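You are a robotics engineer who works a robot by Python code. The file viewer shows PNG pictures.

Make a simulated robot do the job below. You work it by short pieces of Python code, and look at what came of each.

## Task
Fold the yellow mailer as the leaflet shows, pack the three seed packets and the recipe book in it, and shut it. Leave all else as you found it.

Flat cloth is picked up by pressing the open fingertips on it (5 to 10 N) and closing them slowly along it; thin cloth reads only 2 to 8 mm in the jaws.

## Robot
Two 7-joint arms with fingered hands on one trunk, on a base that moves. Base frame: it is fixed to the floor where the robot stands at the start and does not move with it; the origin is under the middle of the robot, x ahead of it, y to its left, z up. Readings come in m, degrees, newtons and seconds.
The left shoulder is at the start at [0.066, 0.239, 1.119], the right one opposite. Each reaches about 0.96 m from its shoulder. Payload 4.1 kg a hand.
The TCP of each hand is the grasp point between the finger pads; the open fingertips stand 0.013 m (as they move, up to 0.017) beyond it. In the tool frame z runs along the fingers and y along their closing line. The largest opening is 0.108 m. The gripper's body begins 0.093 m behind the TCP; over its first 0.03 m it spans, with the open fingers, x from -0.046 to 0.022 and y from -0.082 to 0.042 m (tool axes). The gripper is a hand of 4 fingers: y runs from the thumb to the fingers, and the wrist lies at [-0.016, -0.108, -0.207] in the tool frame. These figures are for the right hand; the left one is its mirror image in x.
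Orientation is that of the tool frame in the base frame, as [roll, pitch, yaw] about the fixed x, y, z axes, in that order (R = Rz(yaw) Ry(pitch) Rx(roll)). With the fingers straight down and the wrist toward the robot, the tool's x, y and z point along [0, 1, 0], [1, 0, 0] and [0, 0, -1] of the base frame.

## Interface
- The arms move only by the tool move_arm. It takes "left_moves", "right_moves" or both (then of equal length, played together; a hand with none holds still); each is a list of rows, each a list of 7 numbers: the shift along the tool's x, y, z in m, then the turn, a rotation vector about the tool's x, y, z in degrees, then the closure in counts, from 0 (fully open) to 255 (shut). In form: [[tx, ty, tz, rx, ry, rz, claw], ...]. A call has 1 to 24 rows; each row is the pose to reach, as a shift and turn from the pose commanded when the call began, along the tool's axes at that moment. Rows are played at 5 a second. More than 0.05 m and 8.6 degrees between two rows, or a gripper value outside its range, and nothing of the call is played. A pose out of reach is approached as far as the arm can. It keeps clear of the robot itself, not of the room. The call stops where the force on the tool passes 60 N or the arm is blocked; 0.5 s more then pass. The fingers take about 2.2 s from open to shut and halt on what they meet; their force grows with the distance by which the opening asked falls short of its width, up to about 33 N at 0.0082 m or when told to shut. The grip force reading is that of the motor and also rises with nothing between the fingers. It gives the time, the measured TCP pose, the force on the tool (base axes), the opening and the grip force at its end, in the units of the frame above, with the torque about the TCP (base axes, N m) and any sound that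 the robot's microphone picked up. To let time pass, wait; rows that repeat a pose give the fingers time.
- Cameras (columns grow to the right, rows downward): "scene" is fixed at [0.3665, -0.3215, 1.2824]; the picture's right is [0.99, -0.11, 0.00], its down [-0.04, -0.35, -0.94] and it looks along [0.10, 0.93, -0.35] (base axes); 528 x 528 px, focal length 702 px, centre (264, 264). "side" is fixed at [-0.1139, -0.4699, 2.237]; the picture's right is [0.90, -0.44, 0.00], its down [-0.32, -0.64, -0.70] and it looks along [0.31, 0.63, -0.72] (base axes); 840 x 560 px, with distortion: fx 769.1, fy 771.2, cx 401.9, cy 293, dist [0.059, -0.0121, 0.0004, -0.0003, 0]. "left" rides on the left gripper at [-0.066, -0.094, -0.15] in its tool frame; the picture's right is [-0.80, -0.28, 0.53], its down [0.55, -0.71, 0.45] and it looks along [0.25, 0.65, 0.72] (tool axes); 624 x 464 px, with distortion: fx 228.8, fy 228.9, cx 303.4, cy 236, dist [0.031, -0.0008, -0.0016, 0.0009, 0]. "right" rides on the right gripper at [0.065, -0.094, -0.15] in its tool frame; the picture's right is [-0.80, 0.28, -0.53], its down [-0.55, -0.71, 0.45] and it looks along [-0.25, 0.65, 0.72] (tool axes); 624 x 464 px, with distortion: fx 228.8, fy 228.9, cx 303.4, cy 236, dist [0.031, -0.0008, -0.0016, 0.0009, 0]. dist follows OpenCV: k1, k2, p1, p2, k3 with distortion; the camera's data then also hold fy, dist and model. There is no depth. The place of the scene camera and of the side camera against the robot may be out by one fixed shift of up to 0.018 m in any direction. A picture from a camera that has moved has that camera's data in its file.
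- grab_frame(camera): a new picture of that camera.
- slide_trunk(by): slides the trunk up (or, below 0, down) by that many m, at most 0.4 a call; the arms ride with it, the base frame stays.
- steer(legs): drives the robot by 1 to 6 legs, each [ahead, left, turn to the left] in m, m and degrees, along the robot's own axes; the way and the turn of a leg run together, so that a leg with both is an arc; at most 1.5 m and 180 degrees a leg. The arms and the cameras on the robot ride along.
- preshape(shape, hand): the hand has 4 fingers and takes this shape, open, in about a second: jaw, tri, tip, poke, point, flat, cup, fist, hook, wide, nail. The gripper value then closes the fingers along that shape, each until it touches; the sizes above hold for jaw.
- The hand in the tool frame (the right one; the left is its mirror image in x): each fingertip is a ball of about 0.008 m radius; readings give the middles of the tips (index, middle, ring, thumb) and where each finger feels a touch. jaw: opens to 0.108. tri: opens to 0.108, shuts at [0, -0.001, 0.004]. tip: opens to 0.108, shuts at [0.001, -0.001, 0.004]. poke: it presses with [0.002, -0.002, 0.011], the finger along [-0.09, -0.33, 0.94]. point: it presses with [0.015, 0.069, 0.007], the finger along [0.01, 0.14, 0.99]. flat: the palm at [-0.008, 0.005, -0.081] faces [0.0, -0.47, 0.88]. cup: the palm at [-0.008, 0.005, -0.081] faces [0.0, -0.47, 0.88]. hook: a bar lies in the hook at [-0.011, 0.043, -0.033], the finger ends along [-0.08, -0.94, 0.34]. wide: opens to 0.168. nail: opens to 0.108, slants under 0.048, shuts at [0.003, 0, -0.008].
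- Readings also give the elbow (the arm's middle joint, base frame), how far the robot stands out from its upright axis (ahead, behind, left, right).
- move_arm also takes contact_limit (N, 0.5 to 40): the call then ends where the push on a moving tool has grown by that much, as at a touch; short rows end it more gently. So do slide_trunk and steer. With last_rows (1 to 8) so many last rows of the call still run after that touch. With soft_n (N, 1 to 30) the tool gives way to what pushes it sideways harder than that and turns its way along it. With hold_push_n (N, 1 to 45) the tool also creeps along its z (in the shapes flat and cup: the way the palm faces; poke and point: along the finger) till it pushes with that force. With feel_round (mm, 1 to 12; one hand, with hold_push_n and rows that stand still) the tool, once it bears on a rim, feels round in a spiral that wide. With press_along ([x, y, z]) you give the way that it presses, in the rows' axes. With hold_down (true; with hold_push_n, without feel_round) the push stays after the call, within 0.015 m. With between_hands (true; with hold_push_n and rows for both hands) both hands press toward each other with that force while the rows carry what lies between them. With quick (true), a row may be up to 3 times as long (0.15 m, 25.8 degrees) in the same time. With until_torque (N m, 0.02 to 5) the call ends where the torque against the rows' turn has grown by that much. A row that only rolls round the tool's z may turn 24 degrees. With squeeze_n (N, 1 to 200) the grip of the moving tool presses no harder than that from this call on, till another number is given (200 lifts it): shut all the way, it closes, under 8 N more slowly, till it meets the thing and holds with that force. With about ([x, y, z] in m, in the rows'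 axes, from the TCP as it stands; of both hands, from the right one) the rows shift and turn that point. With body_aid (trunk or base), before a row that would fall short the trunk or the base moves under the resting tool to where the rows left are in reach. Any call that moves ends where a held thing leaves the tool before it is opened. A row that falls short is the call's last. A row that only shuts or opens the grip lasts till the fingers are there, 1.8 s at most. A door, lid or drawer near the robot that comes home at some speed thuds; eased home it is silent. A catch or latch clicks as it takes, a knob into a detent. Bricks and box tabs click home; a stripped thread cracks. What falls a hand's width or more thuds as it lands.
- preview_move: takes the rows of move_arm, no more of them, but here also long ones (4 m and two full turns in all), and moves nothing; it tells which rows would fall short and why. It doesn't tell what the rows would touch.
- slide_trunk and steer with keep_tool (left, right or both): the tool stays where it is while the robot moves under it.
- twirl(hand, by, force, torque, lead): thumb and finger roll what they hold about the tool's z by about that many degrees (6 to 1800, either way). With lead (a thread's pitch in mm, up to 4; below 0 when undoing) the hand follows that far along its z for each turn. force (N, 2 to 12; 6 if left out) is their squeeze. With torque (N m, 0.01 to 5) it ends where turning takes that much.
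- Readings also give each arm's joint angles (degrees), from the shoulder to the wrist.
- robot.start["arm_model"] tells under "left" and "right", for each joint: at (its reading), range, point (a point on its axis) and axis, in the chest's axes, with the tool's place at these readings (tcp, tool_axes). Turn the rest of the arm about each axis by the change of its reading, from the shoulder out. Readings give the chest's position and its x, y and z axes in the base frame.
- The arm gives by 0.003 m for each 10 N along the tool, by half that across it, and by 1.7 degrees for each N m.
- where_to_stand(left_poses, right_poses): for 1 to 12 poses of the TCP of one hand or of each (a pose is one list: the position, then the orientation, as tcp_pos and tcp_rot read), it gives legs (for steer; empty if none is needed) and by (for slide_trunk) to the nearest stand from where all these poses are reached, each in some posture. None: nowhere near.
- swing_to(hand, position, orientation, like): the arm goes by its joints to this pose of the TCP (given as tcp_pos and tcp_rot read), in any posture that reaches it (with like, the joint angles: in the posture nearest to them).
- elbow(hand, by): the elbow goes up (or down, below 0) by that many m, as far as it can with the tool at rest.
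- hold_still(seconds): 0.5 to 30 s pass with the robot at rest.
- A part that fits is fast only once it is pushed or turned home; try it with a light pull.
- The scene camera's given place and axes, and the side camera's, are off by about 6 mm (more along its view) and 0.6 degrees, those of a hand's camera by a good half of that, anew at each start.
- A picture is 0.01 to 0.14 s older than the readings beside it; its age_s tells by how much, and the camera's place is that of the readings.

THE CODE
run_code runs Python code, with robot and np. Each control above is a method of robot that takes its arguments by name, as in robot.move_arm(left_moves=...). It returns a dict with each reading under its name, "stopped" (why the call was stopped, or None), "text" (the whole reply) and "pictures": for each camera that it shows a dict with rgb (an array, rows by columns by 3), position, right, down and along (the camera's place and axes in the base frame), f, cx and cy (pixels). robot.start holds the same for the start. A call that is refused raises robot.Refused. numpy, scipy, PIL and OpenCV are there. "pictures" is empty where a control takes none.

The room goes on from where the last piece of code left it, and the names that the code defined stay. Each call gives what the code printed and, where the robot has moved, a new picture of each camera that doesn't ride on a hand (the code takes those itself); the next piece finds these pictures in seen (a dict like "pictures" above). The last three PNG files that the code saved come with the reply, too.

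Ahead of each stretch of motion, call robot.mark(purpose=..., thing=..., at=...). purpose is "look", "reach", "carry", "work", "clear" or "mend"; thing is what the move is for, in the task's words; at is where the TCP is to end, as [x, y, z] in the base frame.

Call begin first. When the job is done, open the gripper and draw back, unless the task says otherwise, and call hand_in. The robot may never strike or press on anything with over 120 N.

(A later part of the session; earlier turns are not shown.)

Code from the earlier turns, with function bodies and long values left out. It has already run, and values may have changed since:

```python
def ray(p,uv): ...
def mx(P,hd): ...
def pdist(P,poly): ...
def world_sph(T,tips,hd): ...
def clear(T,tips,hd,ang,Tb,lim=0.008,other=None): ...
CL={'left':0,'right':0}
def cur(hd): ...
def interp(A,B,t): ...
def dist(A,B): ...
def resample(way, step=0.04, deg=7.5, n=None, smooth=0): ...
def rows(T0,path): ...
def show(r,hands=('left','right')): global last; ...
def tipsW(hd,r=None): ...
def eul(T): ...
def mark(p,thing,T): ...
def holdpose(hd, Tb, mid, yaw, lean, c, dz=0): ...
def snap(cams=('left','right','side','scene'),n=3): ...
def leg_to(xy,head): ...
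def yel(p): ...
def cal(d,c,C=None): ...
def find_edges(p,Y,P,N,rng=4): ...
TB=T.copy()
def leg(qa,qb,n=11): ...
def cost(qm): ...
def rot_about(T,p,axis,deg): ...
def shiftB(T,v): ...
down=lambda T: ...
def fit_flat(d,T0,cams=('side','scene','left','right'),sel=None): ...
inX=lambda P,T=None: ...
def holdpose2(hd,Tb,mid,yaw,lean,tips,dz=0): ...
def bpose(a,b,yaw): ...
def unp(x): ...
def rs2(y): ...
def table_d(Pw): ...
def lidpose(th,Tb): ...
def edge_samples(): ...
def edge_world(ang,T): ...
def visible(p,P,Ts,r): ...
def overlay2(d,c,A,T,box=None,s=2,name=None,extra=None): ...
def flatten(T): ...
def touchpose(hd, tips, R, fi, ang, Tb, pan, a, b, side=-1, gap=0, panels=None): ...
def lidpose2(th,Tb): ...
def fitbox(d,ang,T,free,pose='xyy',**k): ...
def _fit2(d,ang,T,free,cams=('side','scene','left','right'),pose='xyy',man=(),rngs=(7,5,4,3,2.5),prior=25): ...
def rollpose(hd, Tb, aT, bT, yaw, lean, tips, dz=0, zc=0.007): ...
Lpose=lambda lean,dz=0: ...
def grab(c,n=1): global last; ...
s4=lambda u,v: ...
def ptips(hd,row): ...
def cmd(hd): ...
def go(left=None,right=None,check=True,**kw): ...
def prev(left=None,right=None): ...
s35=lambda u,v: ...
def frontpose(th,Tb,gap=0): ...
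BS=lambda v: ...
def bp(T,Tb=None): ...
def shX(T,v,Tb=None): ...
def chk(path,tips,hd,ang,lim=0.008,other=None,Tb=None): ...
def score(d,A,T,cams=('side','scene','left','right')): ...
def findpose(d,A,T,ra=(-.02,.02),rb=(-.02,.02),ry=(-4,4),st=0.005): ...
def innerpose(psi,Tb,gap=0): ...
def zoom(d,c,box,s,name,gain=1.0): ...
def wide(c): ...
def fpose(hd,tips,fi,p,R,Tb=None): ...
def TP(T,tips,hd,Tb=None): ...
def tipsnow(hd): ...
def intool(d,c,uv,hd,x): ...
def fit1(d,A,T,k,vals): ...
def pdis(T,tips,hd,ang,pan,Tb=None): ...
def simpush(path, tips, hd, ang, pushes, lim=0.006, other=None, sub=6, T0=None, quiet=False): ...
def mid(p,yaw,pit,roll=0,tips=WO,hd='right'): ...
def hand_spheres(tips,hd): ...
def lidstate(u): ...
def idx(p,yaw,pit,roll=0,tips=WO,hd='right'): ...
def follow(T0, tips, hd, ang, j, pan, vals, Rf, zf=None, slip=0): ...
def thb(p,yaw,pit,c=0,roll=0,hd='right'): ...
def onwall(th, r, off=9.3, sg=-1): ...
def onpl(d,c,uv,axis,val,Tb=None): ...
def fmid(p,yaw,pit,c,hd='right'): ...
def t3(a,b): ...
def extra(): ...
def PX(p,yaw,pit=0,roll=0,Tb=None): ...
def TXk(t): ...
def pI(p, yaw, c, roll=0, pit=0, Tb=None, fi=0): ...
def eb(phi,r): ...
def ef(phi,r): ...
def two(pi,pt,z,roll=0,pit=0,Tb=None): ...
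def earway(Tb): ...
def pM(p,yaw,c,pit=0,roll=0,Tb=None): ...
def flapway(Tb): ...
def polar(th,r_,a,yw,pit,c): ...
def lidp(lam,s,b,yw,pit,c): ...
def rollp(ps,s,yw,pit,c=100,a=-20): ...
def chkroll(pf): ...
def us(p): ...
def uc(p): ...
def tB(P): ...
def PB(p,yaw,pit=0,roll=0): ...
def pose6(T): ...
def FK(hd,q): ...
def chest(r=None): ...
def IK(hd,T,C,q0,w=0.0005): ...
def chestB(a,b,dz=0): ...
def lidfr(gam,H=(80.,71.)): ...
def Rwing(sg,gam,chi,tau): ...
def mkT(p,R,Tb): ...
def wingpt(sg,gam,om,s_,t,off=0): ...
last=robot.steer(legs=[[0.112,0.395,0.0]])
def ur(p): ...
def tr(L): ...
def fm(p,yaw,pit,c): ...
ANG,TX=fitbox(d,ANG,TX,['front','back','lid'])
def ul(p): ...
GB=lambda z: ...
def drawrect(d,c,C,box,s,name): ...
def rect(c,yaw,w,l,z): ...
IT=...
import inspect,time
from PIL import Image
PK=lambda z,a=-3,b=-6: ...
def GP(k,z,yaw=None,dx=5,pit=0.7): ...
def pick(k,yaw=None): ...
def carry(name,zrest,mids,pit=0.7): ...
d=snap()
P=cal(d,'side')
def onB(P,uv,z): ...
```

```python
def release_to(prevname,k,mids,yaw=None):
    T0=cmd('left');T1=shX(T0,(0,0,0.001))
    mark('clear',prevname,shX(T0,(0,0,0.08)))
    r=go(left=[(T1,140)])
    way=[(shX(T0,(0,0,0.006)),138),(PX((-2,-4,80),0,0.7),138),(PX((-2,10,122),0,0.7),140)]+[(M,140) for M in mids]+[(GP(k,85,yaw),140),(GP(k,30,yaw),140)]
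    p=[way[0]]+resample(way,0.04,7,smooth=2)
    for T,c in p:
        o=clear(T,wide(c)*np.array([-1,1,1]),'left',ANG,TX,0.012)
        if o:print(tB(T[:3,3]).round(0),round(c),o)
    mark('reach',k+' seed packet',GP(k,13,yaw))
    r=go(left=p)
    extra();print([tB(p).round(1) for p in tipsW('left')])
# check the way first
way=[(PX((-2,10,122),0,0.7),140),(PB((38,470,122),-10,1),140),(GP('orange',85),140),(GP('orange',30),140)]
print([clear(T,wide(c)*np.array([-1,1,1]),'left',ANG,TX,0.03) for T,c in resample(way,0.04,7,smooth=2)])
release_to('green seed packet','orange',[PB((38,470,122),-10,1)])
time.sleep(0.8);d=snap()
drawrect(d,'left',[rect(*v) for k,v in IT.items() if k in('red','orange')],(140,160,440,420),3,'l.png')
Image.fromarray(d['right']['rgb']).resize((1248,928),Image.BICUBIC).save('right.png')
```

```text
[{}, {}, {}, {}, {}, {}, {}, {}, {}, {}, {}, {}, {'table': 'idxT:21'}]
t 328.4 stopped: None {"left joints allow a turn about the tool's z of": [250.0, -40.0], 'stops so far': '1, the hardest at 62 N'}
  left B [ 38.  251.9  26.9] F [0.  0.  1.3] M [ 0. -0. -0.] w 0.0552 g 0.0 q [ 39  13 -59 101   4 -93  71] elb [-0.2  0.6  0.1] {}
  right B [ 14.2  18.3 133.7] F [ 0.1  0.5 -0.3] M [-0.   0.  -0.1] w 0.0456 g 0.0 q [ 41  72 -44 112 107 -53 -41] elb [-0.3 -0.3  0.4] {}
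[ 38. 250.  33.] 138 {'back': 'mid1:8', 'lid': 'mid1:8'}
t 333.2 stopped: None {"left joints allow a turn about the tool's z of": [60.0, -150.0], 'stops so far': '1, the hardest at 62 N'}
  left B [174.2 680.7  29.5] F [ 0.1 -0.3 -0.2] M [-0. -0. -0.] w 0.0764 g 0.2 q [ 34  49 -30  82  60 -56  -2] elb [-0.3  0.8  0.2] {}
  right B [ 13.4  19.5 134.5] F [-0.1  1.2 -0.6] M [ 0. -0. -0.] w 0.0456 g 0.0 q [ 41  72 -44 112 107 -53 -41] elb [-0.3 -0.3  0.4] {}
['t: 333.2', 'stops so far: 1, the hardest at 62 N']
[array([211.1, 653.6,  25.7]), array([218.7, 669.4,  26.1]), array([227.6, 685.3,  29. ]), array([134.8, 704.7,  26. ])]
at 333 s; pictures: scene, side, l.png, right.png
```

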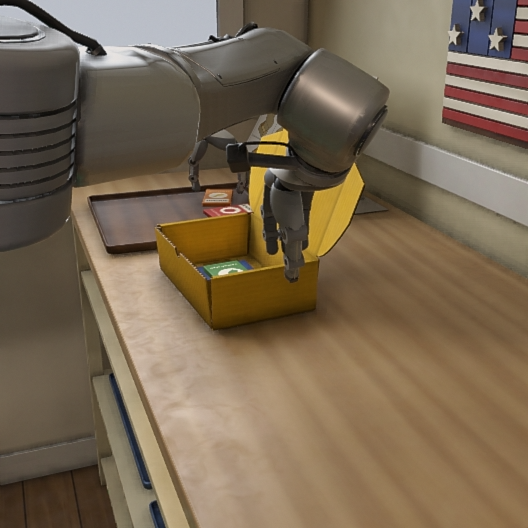

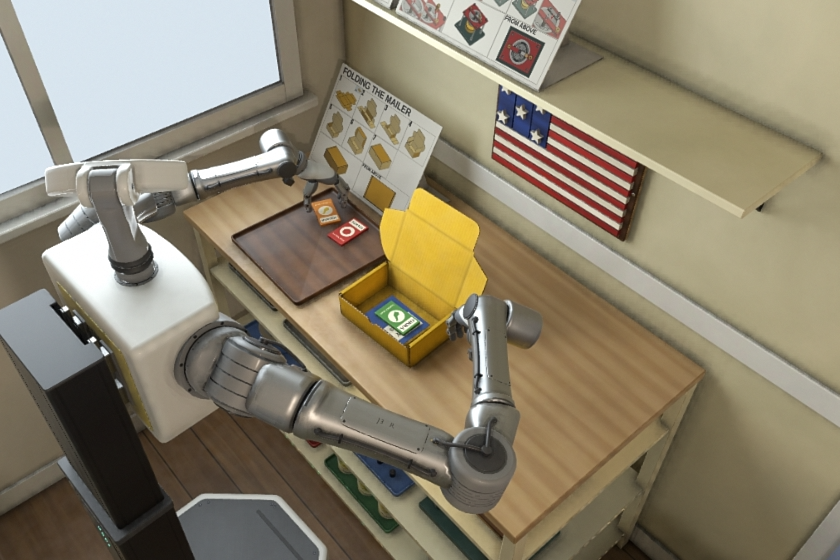

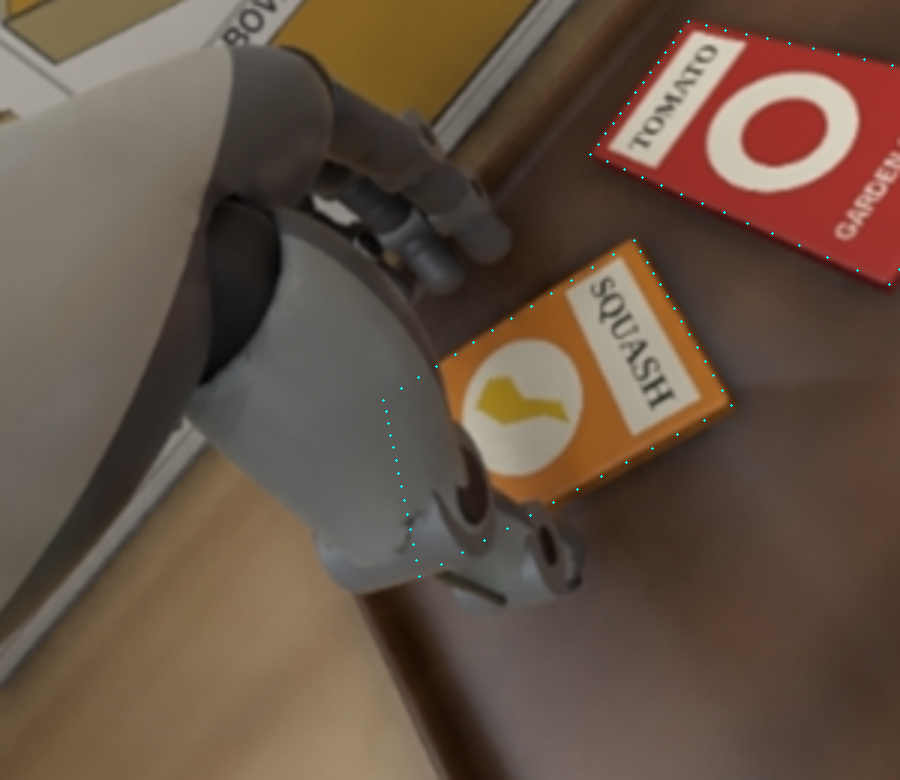

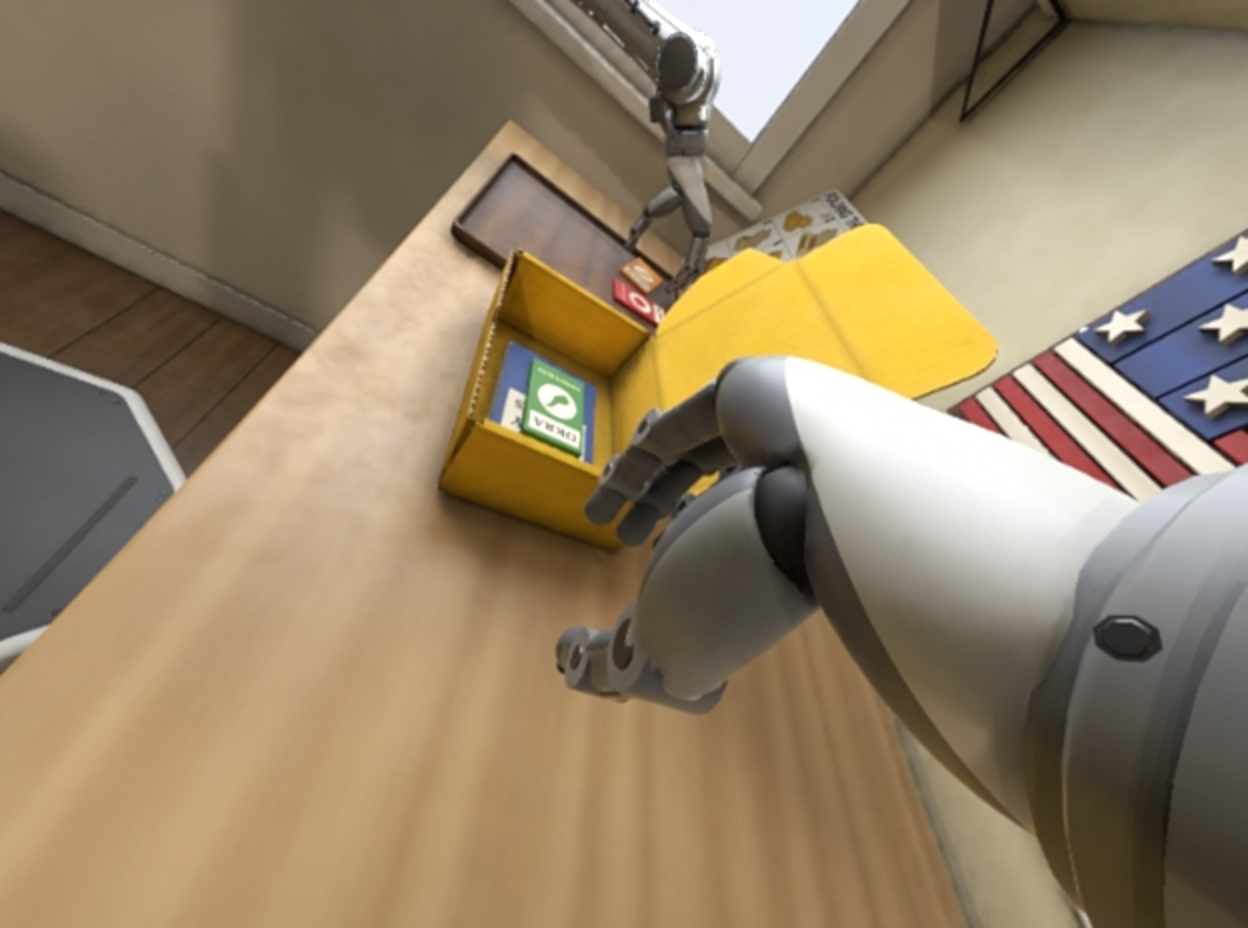

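```python
def pick(k,yaw=None):
    r=go(left=[(GP(k,z,yaw),140) for z in (21,16,13,11,9.5)],contact_limit=2.5)
    CL['left']=140
    z=tB(cmd('left')[:3,3])[2]
    print('z',z,[tB(p).round(1) for p in tipsW('left')])
    if z>16: raise RuntimeError('stopped high')
    T=shX(cmd('left'),(0,0,-0.0008),TB)
    r=go(left=[(T,165),(T,215)],squeeze_n=8)
    extra();print([tB(p).round(1) for p in tipsW('left')])
pick('orange')
time.sleep(0.5);d=snap()
drawrect(d,'left',[rect(*v) for k,v in IT.items() if k in('red','orange')],(140,160,440,420),3,'l.png')
```

```text
t 334.8 stopped: stopped in row 4 (left hand): the force on the tool changed by as much as was asked; the commanded pose now lies on the row's line, as far along as the tool got {"left joints allow a turn about the tool's z of": [50.0, -150.0], 'stops so far': '1, the hardest at 62 N', 'stopped in row 4 (left hand)': "the force on the tool changed by as much as was asked; the commanded pose now lies on the row's line, as far along as the tool got"}
  left B [174.  681.7  14. ] F [0.8 0.3 0.9] M [0. 0. 0.] w 0.0762 g 0.1 q [ 34  48 -30  81  59 -54  -3] elb [-0.3  0.8  0.2] {'left_touch': [None, [0.0139, 0.0461, 0.0125], None, None]}
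  right B [ 13.6  19.6 134.4] F [-0.   0.5 -0.5] M [-0. -0.  0.] w 0.0456 g 0.0 q [ 41  72 -44 112 107 -53 -41] elb [-0.3 -0.3  0.4] {}
z 13.839183523033594 [array([210.9, 654.6,  10.5]), array([218.5, 670.4,  10.9]), array([227.4, 686.3,  13.8]), array([134.6, 705.7,  10.2])]
t 335.7 stopped: None {"left joints allow a turn about the tool's z of": [60.0, -150.0], 'stops so far': '1, the hardest at 62 N'}
  left B [173.4 681.4  15.2] F [ 1.1 -0.   3.4] M [0. 0. 0.] w 0.0524 g 6.5 q [ 34  48 -30  81  59 -54  -3] elb [-0.3  0.8  0.2] {'left_touch': [[-0.0086, 0.0262, 0.0049], [0.0118, 0.0275, 0.0081], [0.0269, 0.026, 0.0054], [0.0027, -0.0328, 0.0053]]}
  right B [ 13.5  19.2 134.3] F [-0.6 -0.6 -0.1] M [ 0. -0.  0.] w 0.0456 g 0.1 q [ 41  72 -44 112 107 -53 -41] elb [-0.3 -0.3  0.4] {}
['t: 335.7', 'stops so far: 1, the hardest at 62 N']
[array([199.2, 659.6,  11.3]), array([207.4, 677.3,  10.8]), array([212.1, 692.7,  13.8]), array([140.3, 701.2,  11.2])]
at 336 s; pictures: scene, side, l.png
```

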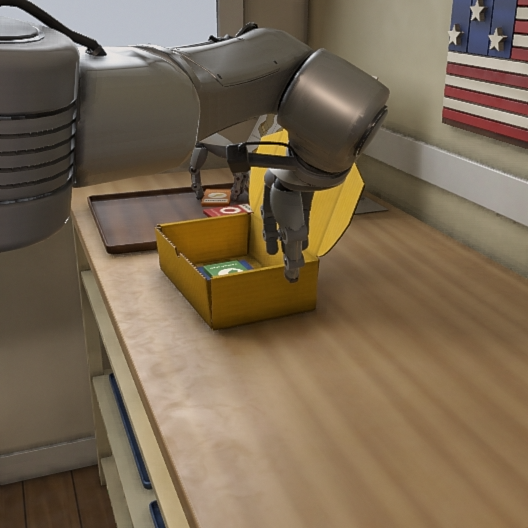

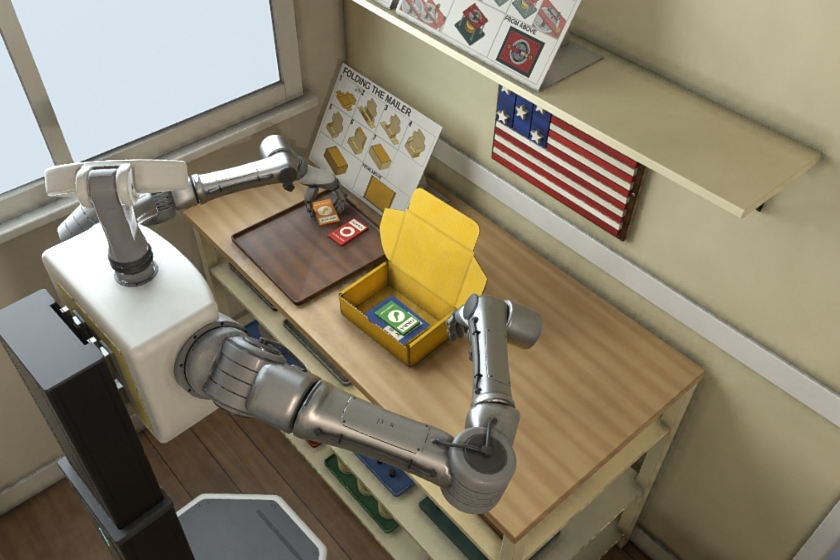

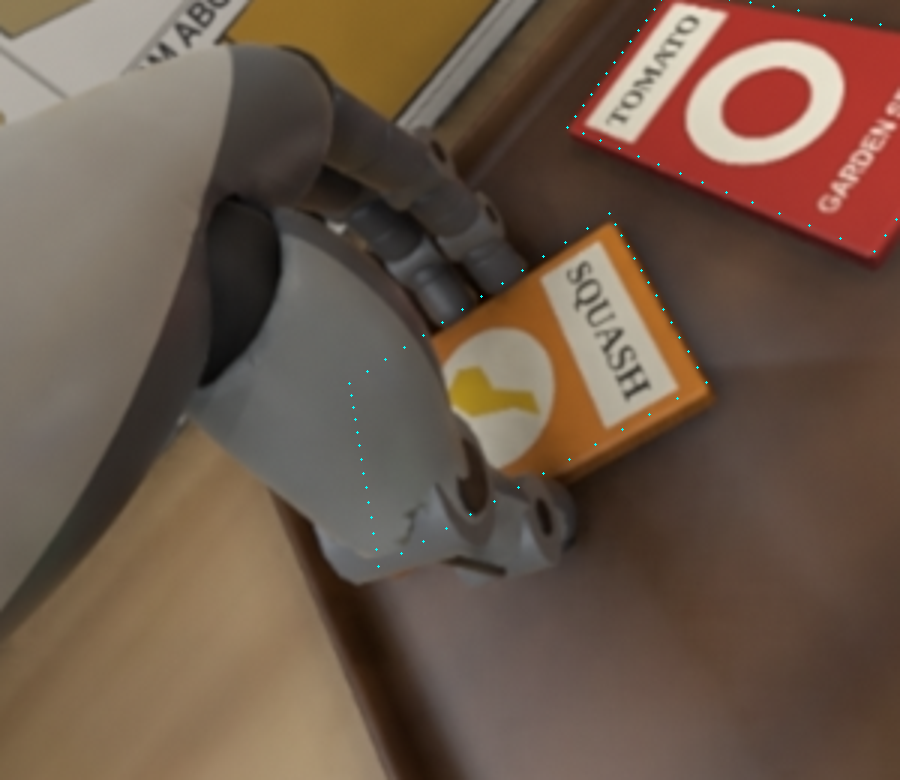

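```python
carry('orange seed packet',35,[PB((60,545,75),-10,0.7),PB((38,450,118),-4,0.7)])
time.sleep(0.5);d=snap()
Image.fromarray(d['left']['rgb']).resize((1248,928),Image.BICUBIC).save('left.png')
drawrect(d,'side',[rect(*v) for k,v in IT.items() if k in('red',)],(260,180,400,300),6,'s.png')
```

```text
t 339.7 stopped: None {"left joints allow a turn about the tool's z of": [250.0, -40.0], 'stops so far': '1, the hardest at 62 N'}
  left B [ 40.8 250.9  57.2] F [ 0.2 -0.1  0.7] M [-0.  0. -0.] w 0.0515 g 7.5 q [ 42  14 -59 103   7 -97  72] elb [-0.2  0.6  0.2] {'left_touch': [[-0.0093, 0.0267, 0.0042], [0.01, 0.0276, 0.0064], [0.0272, 0.0269, 0.0069], [0.0027, -0.0309, 0.0045]]}
  right B [ 12.8  18.8 133.1] F [0.  0.  0.5] M [ 0.1 -0.   0. ] w 0.0456 g 0.0 q [ 41  72 -44 112 107 -53 -41] elb [-0.3 -0.3  0.4] {}
t 341.6 stopped: stopped in row 5 (left hand): the force on the tool changed by as much as was asked; the commanded pose now lies on the row's line, as far along as the tool got {"left joints allow a turn about the tool's z of": [250.0, -40.0], 'stops so far': '1, the hardest at 62 N', 'stopped in row 5 (left hand)': "the force on the tool changed by as much as was asked; the commanded pose now lies on the row's line, as far along as the tool got"}
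  left B [ 39.7 248.5  35.4] F [-0.2  0.6 -0.1] M [ 0.  0. -0.] w 0.0519 g 5.1 q [ 40  13 -60 101   6 -94  72] elb [-0.2  0.6  0.1] {'left_touch': [[-0.0079, 0.0271, 0.0067], [0.01, 0.0286, 0.0067], None, [0.0026, -0.03, 0.006]]}
  right B [ 13.   18.8 133. ] F [-0.1  0.3  0.2] M [-0.  0. -0.] w 0.0456 g 0.1 q [ 41  72 -44 112 107 -53 -41] elb [-0.3 -0.3  0.4] {}
['t: 341.6', 'stops so far: 1, the hardest at 62 N', "stopped in row 5 (left hand): the force on the tool changed by as much as was asked; the commanded pose now lies on the row's line, as far along as the tool got"]
[array([ 72.9, 240.1,  30.7]), array([ 73.1, 259. ,  31.6]), array([ 68.7, 275.9,  36. ]), array([  2.1, 251.4,  32.2])]
at 342 s; pictures: scene, side, left.png, s.png
```

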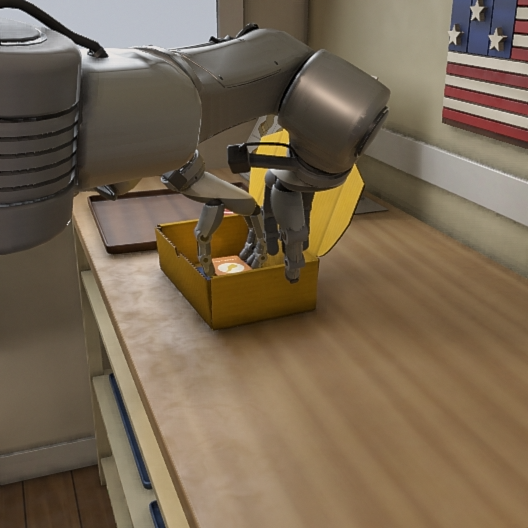

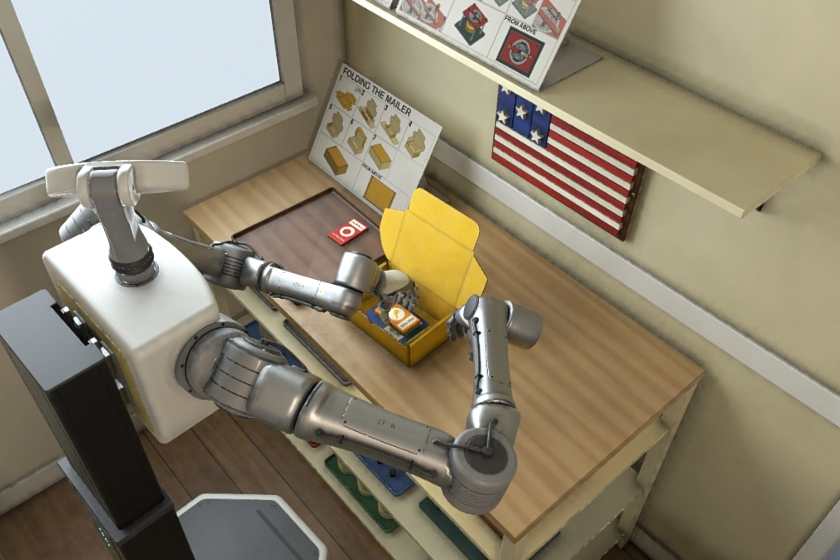

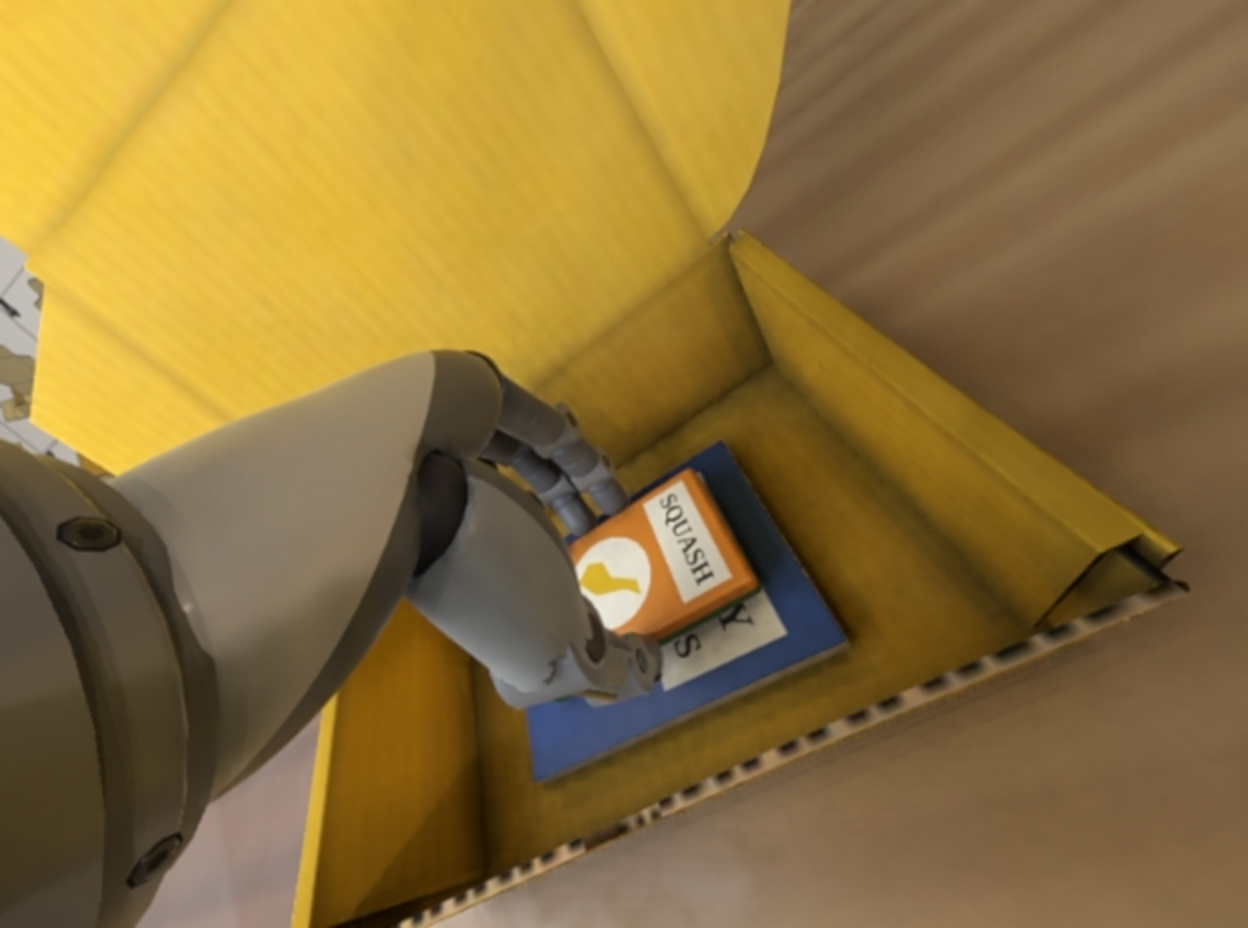

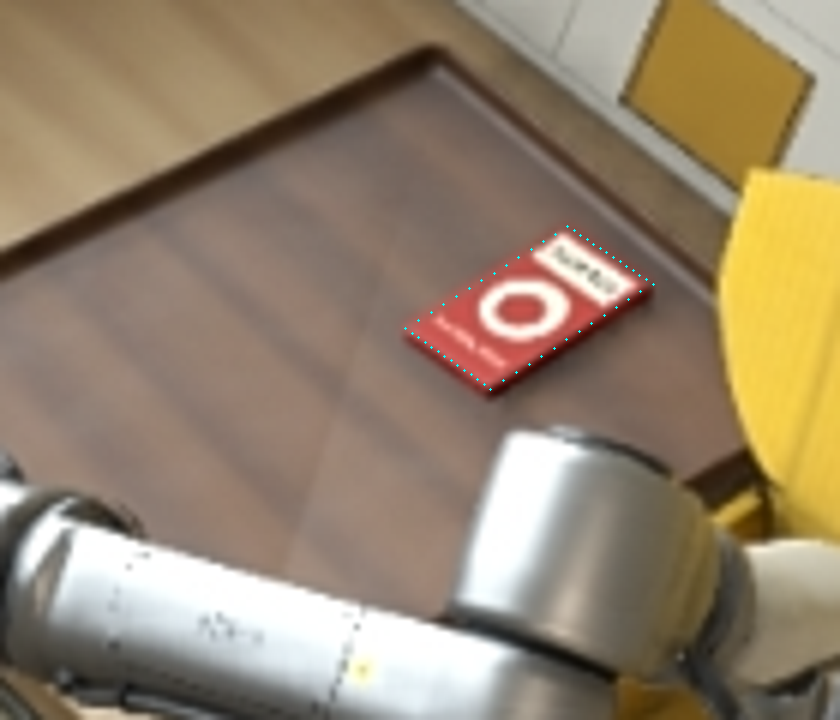

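```python
mids=[PB((45,450,125),-35,1)]
way=[(cmd('left'),140),(PX((-2,-4,80),0,0.7),138),(PX((-2,10,122),0,0.7),140)]+[(M,140) for M in mids]+[(GP('red',90,-88.5),140),(GP('red',30,-88.5),140)]
p=resample(way,0.04,7,smooth=2);print(len(p))
for T,c in p: print(tB(T[:3,3]).round(0),clear(T,wide(c)*np.array([-1,1,1]),'left',ANG,TX,0.025))
prev(left=p+[(GP('red',12,-88.5),140)])
```

```text
16
[ 38. 251.  74.] {'front': 'th3:22', 'back': 'mid2:19', 'lid': 'mid2:19'}
[ 38. 264. 109.] {}
[ 39. 301. 120.] {}
[ 40. 337. 123.] {}
[ 42. 372. 124.] {}
[ 47. 402. 123.] {}
[ 53. 430. 122.] {}
[ 63. 454. 119.] {}
[ 74. 475. 116.] {'wL': 'mid2:24'}
[ 86. 495. 112.] {'wL': 'mid2:22'}
[101. 513. 108.] {}
[115. 529. 104.] {}
[130. 546.  97.] {}
[145. 562.  88.] {}
[159. 578.  68.] {}
[161. 580.  30.] {'table': 'idxT:21'}
every row is in reach
at 342 s; pictures: scene, side
```

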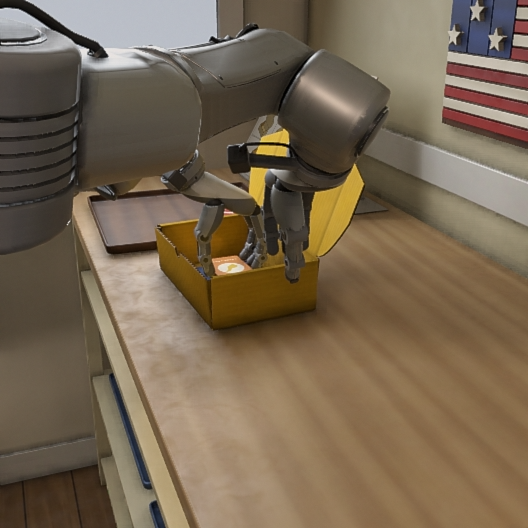

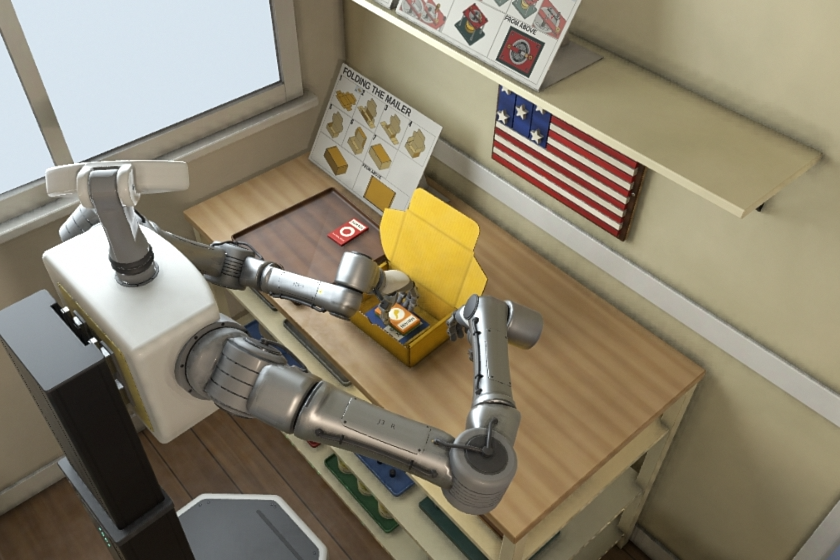

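```python
release_to('orange seed packet','red',[PB((42,470,125),-38,1)],-88.5)
time.sleep(0.8);d=snap()
drawrect(d,'left',[rect(*v) for k,v in IT.items() if k in('red',)],(140,160,440,420),3,'l.png')
Image.fromarray(d['right']['rgb']).resize((1248,928),Image.BICUBIC).save('right.png')
```

```text
t 343.1 stopped: None {"left joints allow a turn about the tool's z of": [250.0, -40.0], 'stops so far': '1, the hardest at 62 N'}
  left B [ 37.6 249.1  37.5] F [ 0.3  0.1 -0.6] M [-0. -0. -0.] w 0.0779 g 0.1 q [ 40  13 -60 101   6 -95  72] elb [-0.2  0.6  0.1] {}
  right B [ 12.8  18.8 133.1] F [0.3 0.7 0.2] M [-0.1  0.   0. ] w 0.0456 g 0.0 q [ 41  72 -44 112 107 -53 -41] elb [-0.3 -0.3  0.4] {}
[ 38. 250.  42.] 138 {'back': 'mid2:10', 'lid': 'mid2:10'}
t 346.9 stopped: None {"left joints allow a turn about the tool's z of": [20.0, -220.0], 'stops so far': '1, the hardest at 62 N'}
  left B [160.4 581.   31.4] F [ 0.2 -0.2  0.9] M [0. 0. 0.] w 0.0777 g 0.1 q [ 52  41 -38  59  96 -80 -74] elb [-0.2  0.7  0.3] {}
  right B [ 12.9  20.2 134. ] F [-0.7 -0.6  0.1] M [0.1 0.  0. ] w 0.0456 g 0.1 q [ 41  72 -44 112 107 -53 -41] elb [-0.3 -0.3  0.4] {}
['t: 346.9', 'stops so far: 1, the hardest at 62 N']
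[array([154.2, 535.7,  27.5]), array([170.7, 534.6,  28.5]), array([188.8, 535.8,  31.9]), array([164.4, 626. ,  27.7])]
at 347 s; pictures: scene, side, l.png, right.png
```

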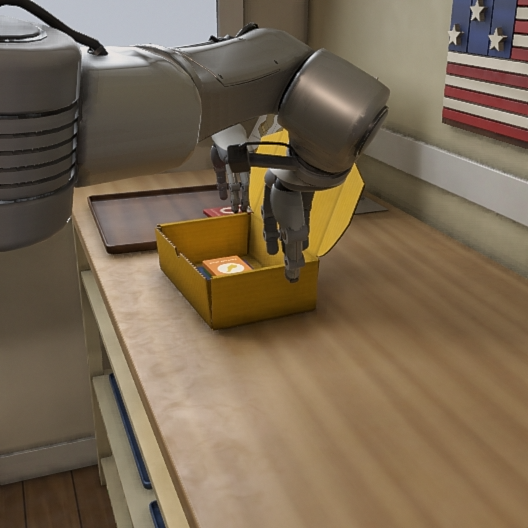

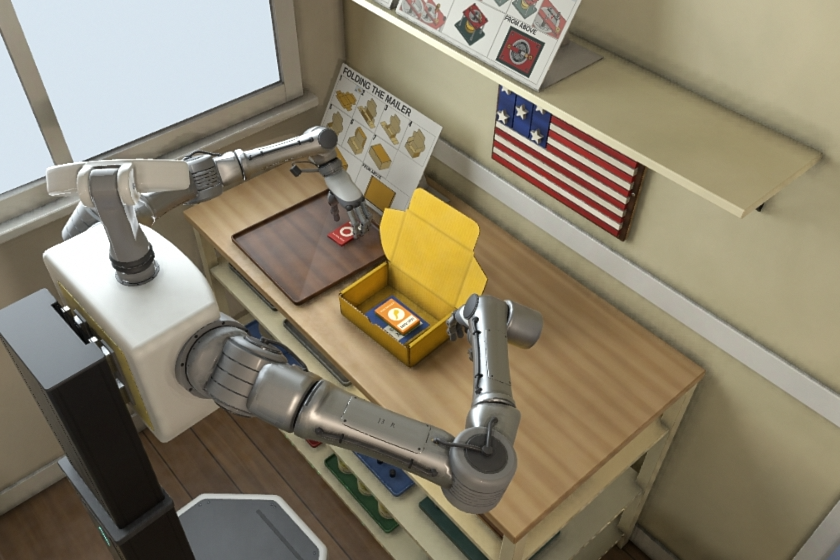

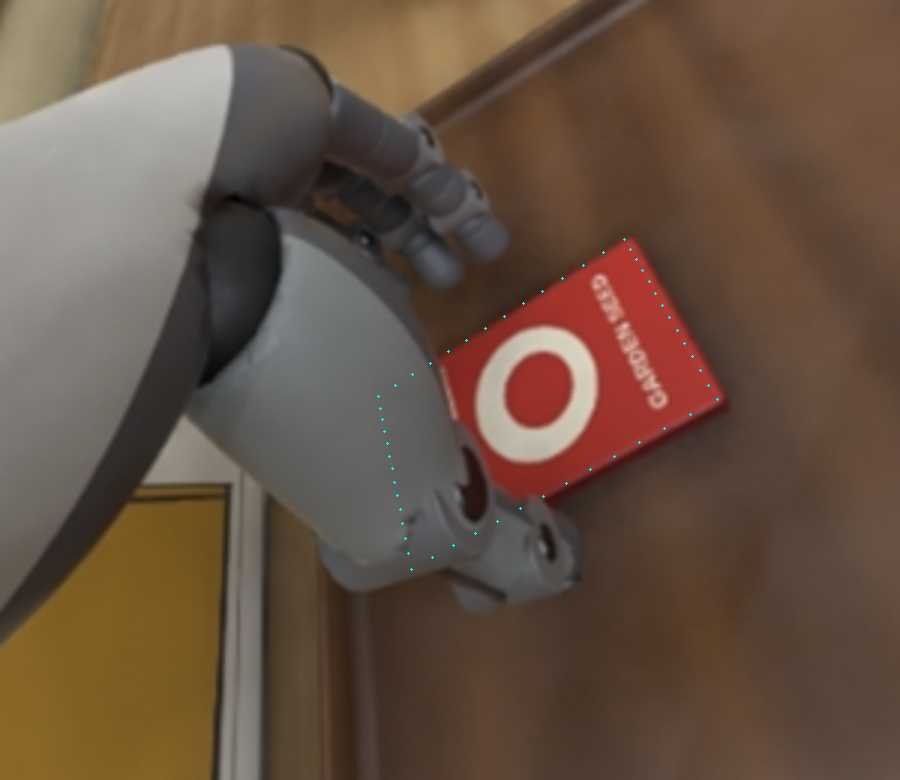

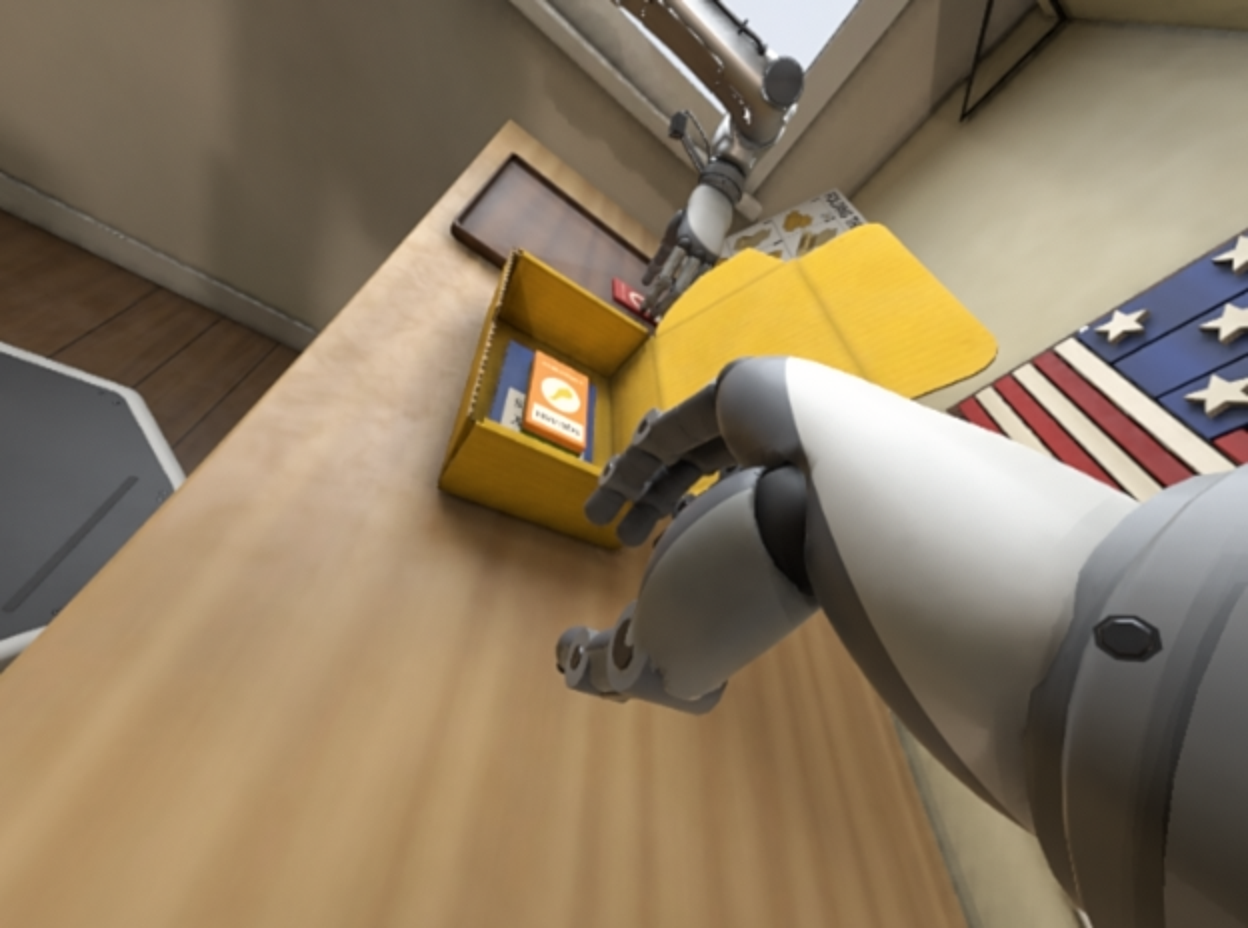

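```python
pick('red',-88.5)
time.sleep(0.5);d=snap()
drawrect(d,'left',[rect(*v) for k,v in IT.items() if k in('red',)],(140,160,440,420),3,'l.png')
```

```text
t 348.4 stopped: stopped in row 4 (left hand): the force on the tool changed by as much as was asked; the commanded pose now lies on the row's line, as far along as the tool got {"left joints allow a turn about the tool's z of": [20.0, -220.0], 'stops so far': '1, the hardest at 62 N', 'stopped in row 4 (left hand)': "the force on the tool changed by as much as was asked; the commanded pose now lies on the row's line, as far along as the tool got"}
  left B [160.6 581.   13.9] F [ 0.3 -0.3  0.8] M [0. 0. 0.] w 0.0776 g 0.0 q [ 52  40 -38  57  95 -79 -76] elb [-0.2  0.7  0.3] {'left_touch': [None, None, None, [0.0022, -0.0508, 0.0123]]}
  right B [ 12.9  20.  133.9] F [ 1.  -0.1 -0.3] M [-0.  0.  0.] w 0.0456 g 0.1 q [ 41  72 -44 112 107 -53 -41] elb [-0.3 -0.3  0.4] {}
z 14.651683523033698 [array([154.4, 535.6,   9.7]), array([171.5, 535.8,   9.4]), array([188.9, 534.5,  14.4]), array([164.5, 626.5,  10.8])]
t 349.4 stopped: None {"left joints allow a turn about the tool's z of": [20.0, -220.0], 'stops so far': '1, the hardest at 62 N'}
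  left B [161.  580.5  14.4] F [-0.7  0.5  2.6] M [-0. -0.  0.] w 0.0534 g 8.5 q [ 52  40 -38  56  95 -79 -76] elb [-0.2  0.7  0.3] {'left_touch': [[-0.0089, 0.0251, 0.005], [0.0114, 0.0267, 0.009], [0.0268, 0.0251, 0.0055], [0.005, -0.0335, 0.005]]}
  right B [ 14.4  19.8 133.7] F [-1.3 -0.  -0.5] M [-0.  0. -0.] w 0.0456 g 0.0 q [ 41  72 -44 112 107 -53 -41] elb [-0.3 -0.3  0.4] {}
['t: 349.4', 'stops so far: 1, the hardest at 62 N']
[array([154.1, 548. ,   9.5]), array([171.5, 549.5,   9.1]), array([187.9, 552.5,  15. ]), array([164. , 619.6,  11. ])]
at 349 s; pictures: scene, side, l.png
```

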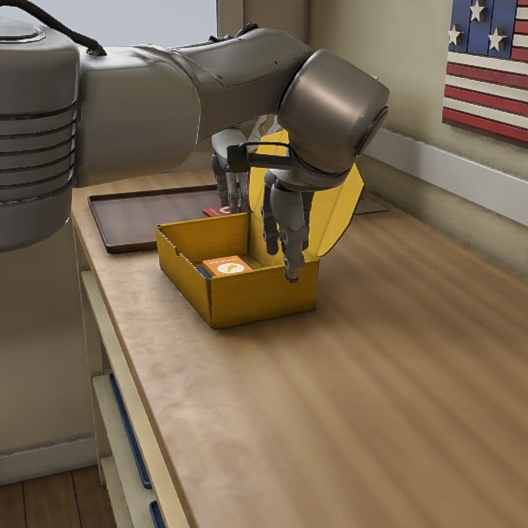

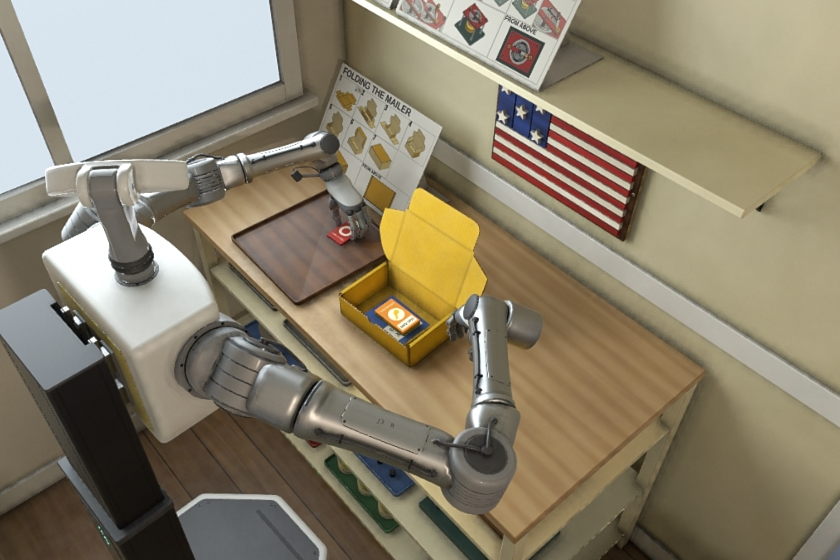

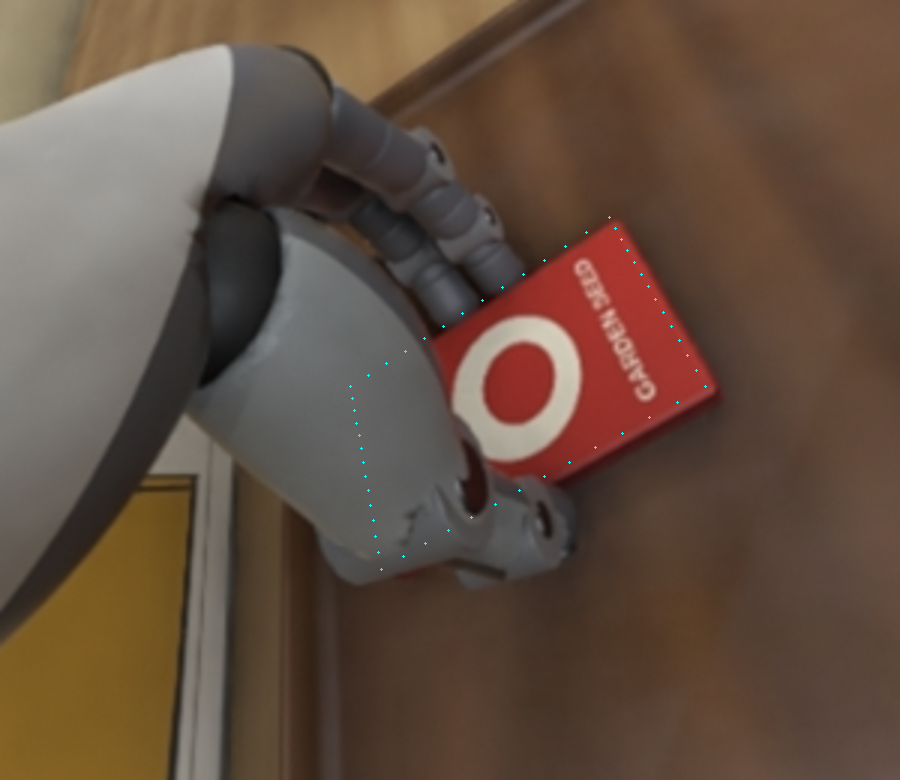

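```python
carry('red seed packet',45,[PB((70,535,80),-50,0.7),PB((36,450,118),-22,0.7)])
time.sleep(0.5);d=snap()
Image.fromarray(d['left']['rgb']).resize((1248,928),Image.BICUBIC).save('left.png')
```

```text
t 353.6 stopped: None {"left joints allow a turn about the tool's z of": [250.0, -30.0], 'stops so far': '1, the hardest at 62 N'}
  left B [ 37.9 249.2  66.7] F [ 0.5  0.  -0.7] M [ 0. -0.  0.] w 0.0513 g 8.1 q [ 42  13 -58 104   7 -98  71] elb [-0.2  0.6  0.2] {'left_touch': [[-0.0095, 0.0259, 0.0042], [0.0093, 0.026, 0.0048], [0.0268, 0.0258, 0.0063], [0.0034, -0.0306, 0.0051]]}
  right B [ 14.6  20.2 133.9] F [ 0.6 -0.1  0.6] M [-0.  0. -0.] w 0.0456 g 0.1 q [ 41  72 -44 112 107 -53 -41] elb [-0.3 -0.3  0.4] {}
t 355.5 stopped: stopped in row 5 (left hand): the force on the tool changed by as much as was asked; the commanded pose now lies on the row's line, as far along as the tool got {"left joints allow a turn about the tool's z of": [250.0, -40.0], 'stops so far': '1, the hardest at 62 N', 'stopped in row 5 (left hand)': "the force on the tool changed by as much as was asked; the commanded pose now lies on the row's line, as far along as the tool got"}
  left B [ 39.2 250.1  43.8] F [ 0.4 -0.5  0.8] M [0.1 0.  0. ] w 0.0512 g 8.1 q [ 41  13 -60 102   6 -96  72] elb [-0.2  0.6  0.1] {'left_touch': [[-0.0096, 0.0257, 0.005], [0.0081, 0.0254, 0.005], [0.0273, 0.0265, 0.0068], [0.0038, -0.0299, 0.005]]}
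  right B [ 14.5  19.7 133.6] F [-0.3 -1.9 -0.2] M [ 0.  0. -0.] w 0.0456 g 0.0 q [ 41  72 -44 112 107 -53 -41] elb [-0.3 -0.3  0.4] {}
['t: 355.5', 'stops so far: 1, the hardest at 62 N', "stopped in row 5 (left hand): the force on the tool changed by as much as was asked; the commanded pose now lies on the row's line, as far along as the tool got"]
[array([ 71.1, 241.9,  39.8]), array([ 71. , 259.6,  40.4]), array([ 68. , 278.2,  45.2]), array([  2. , 252.9,  40.3])]
at 356 s; pictures: scene, side, left.png
```

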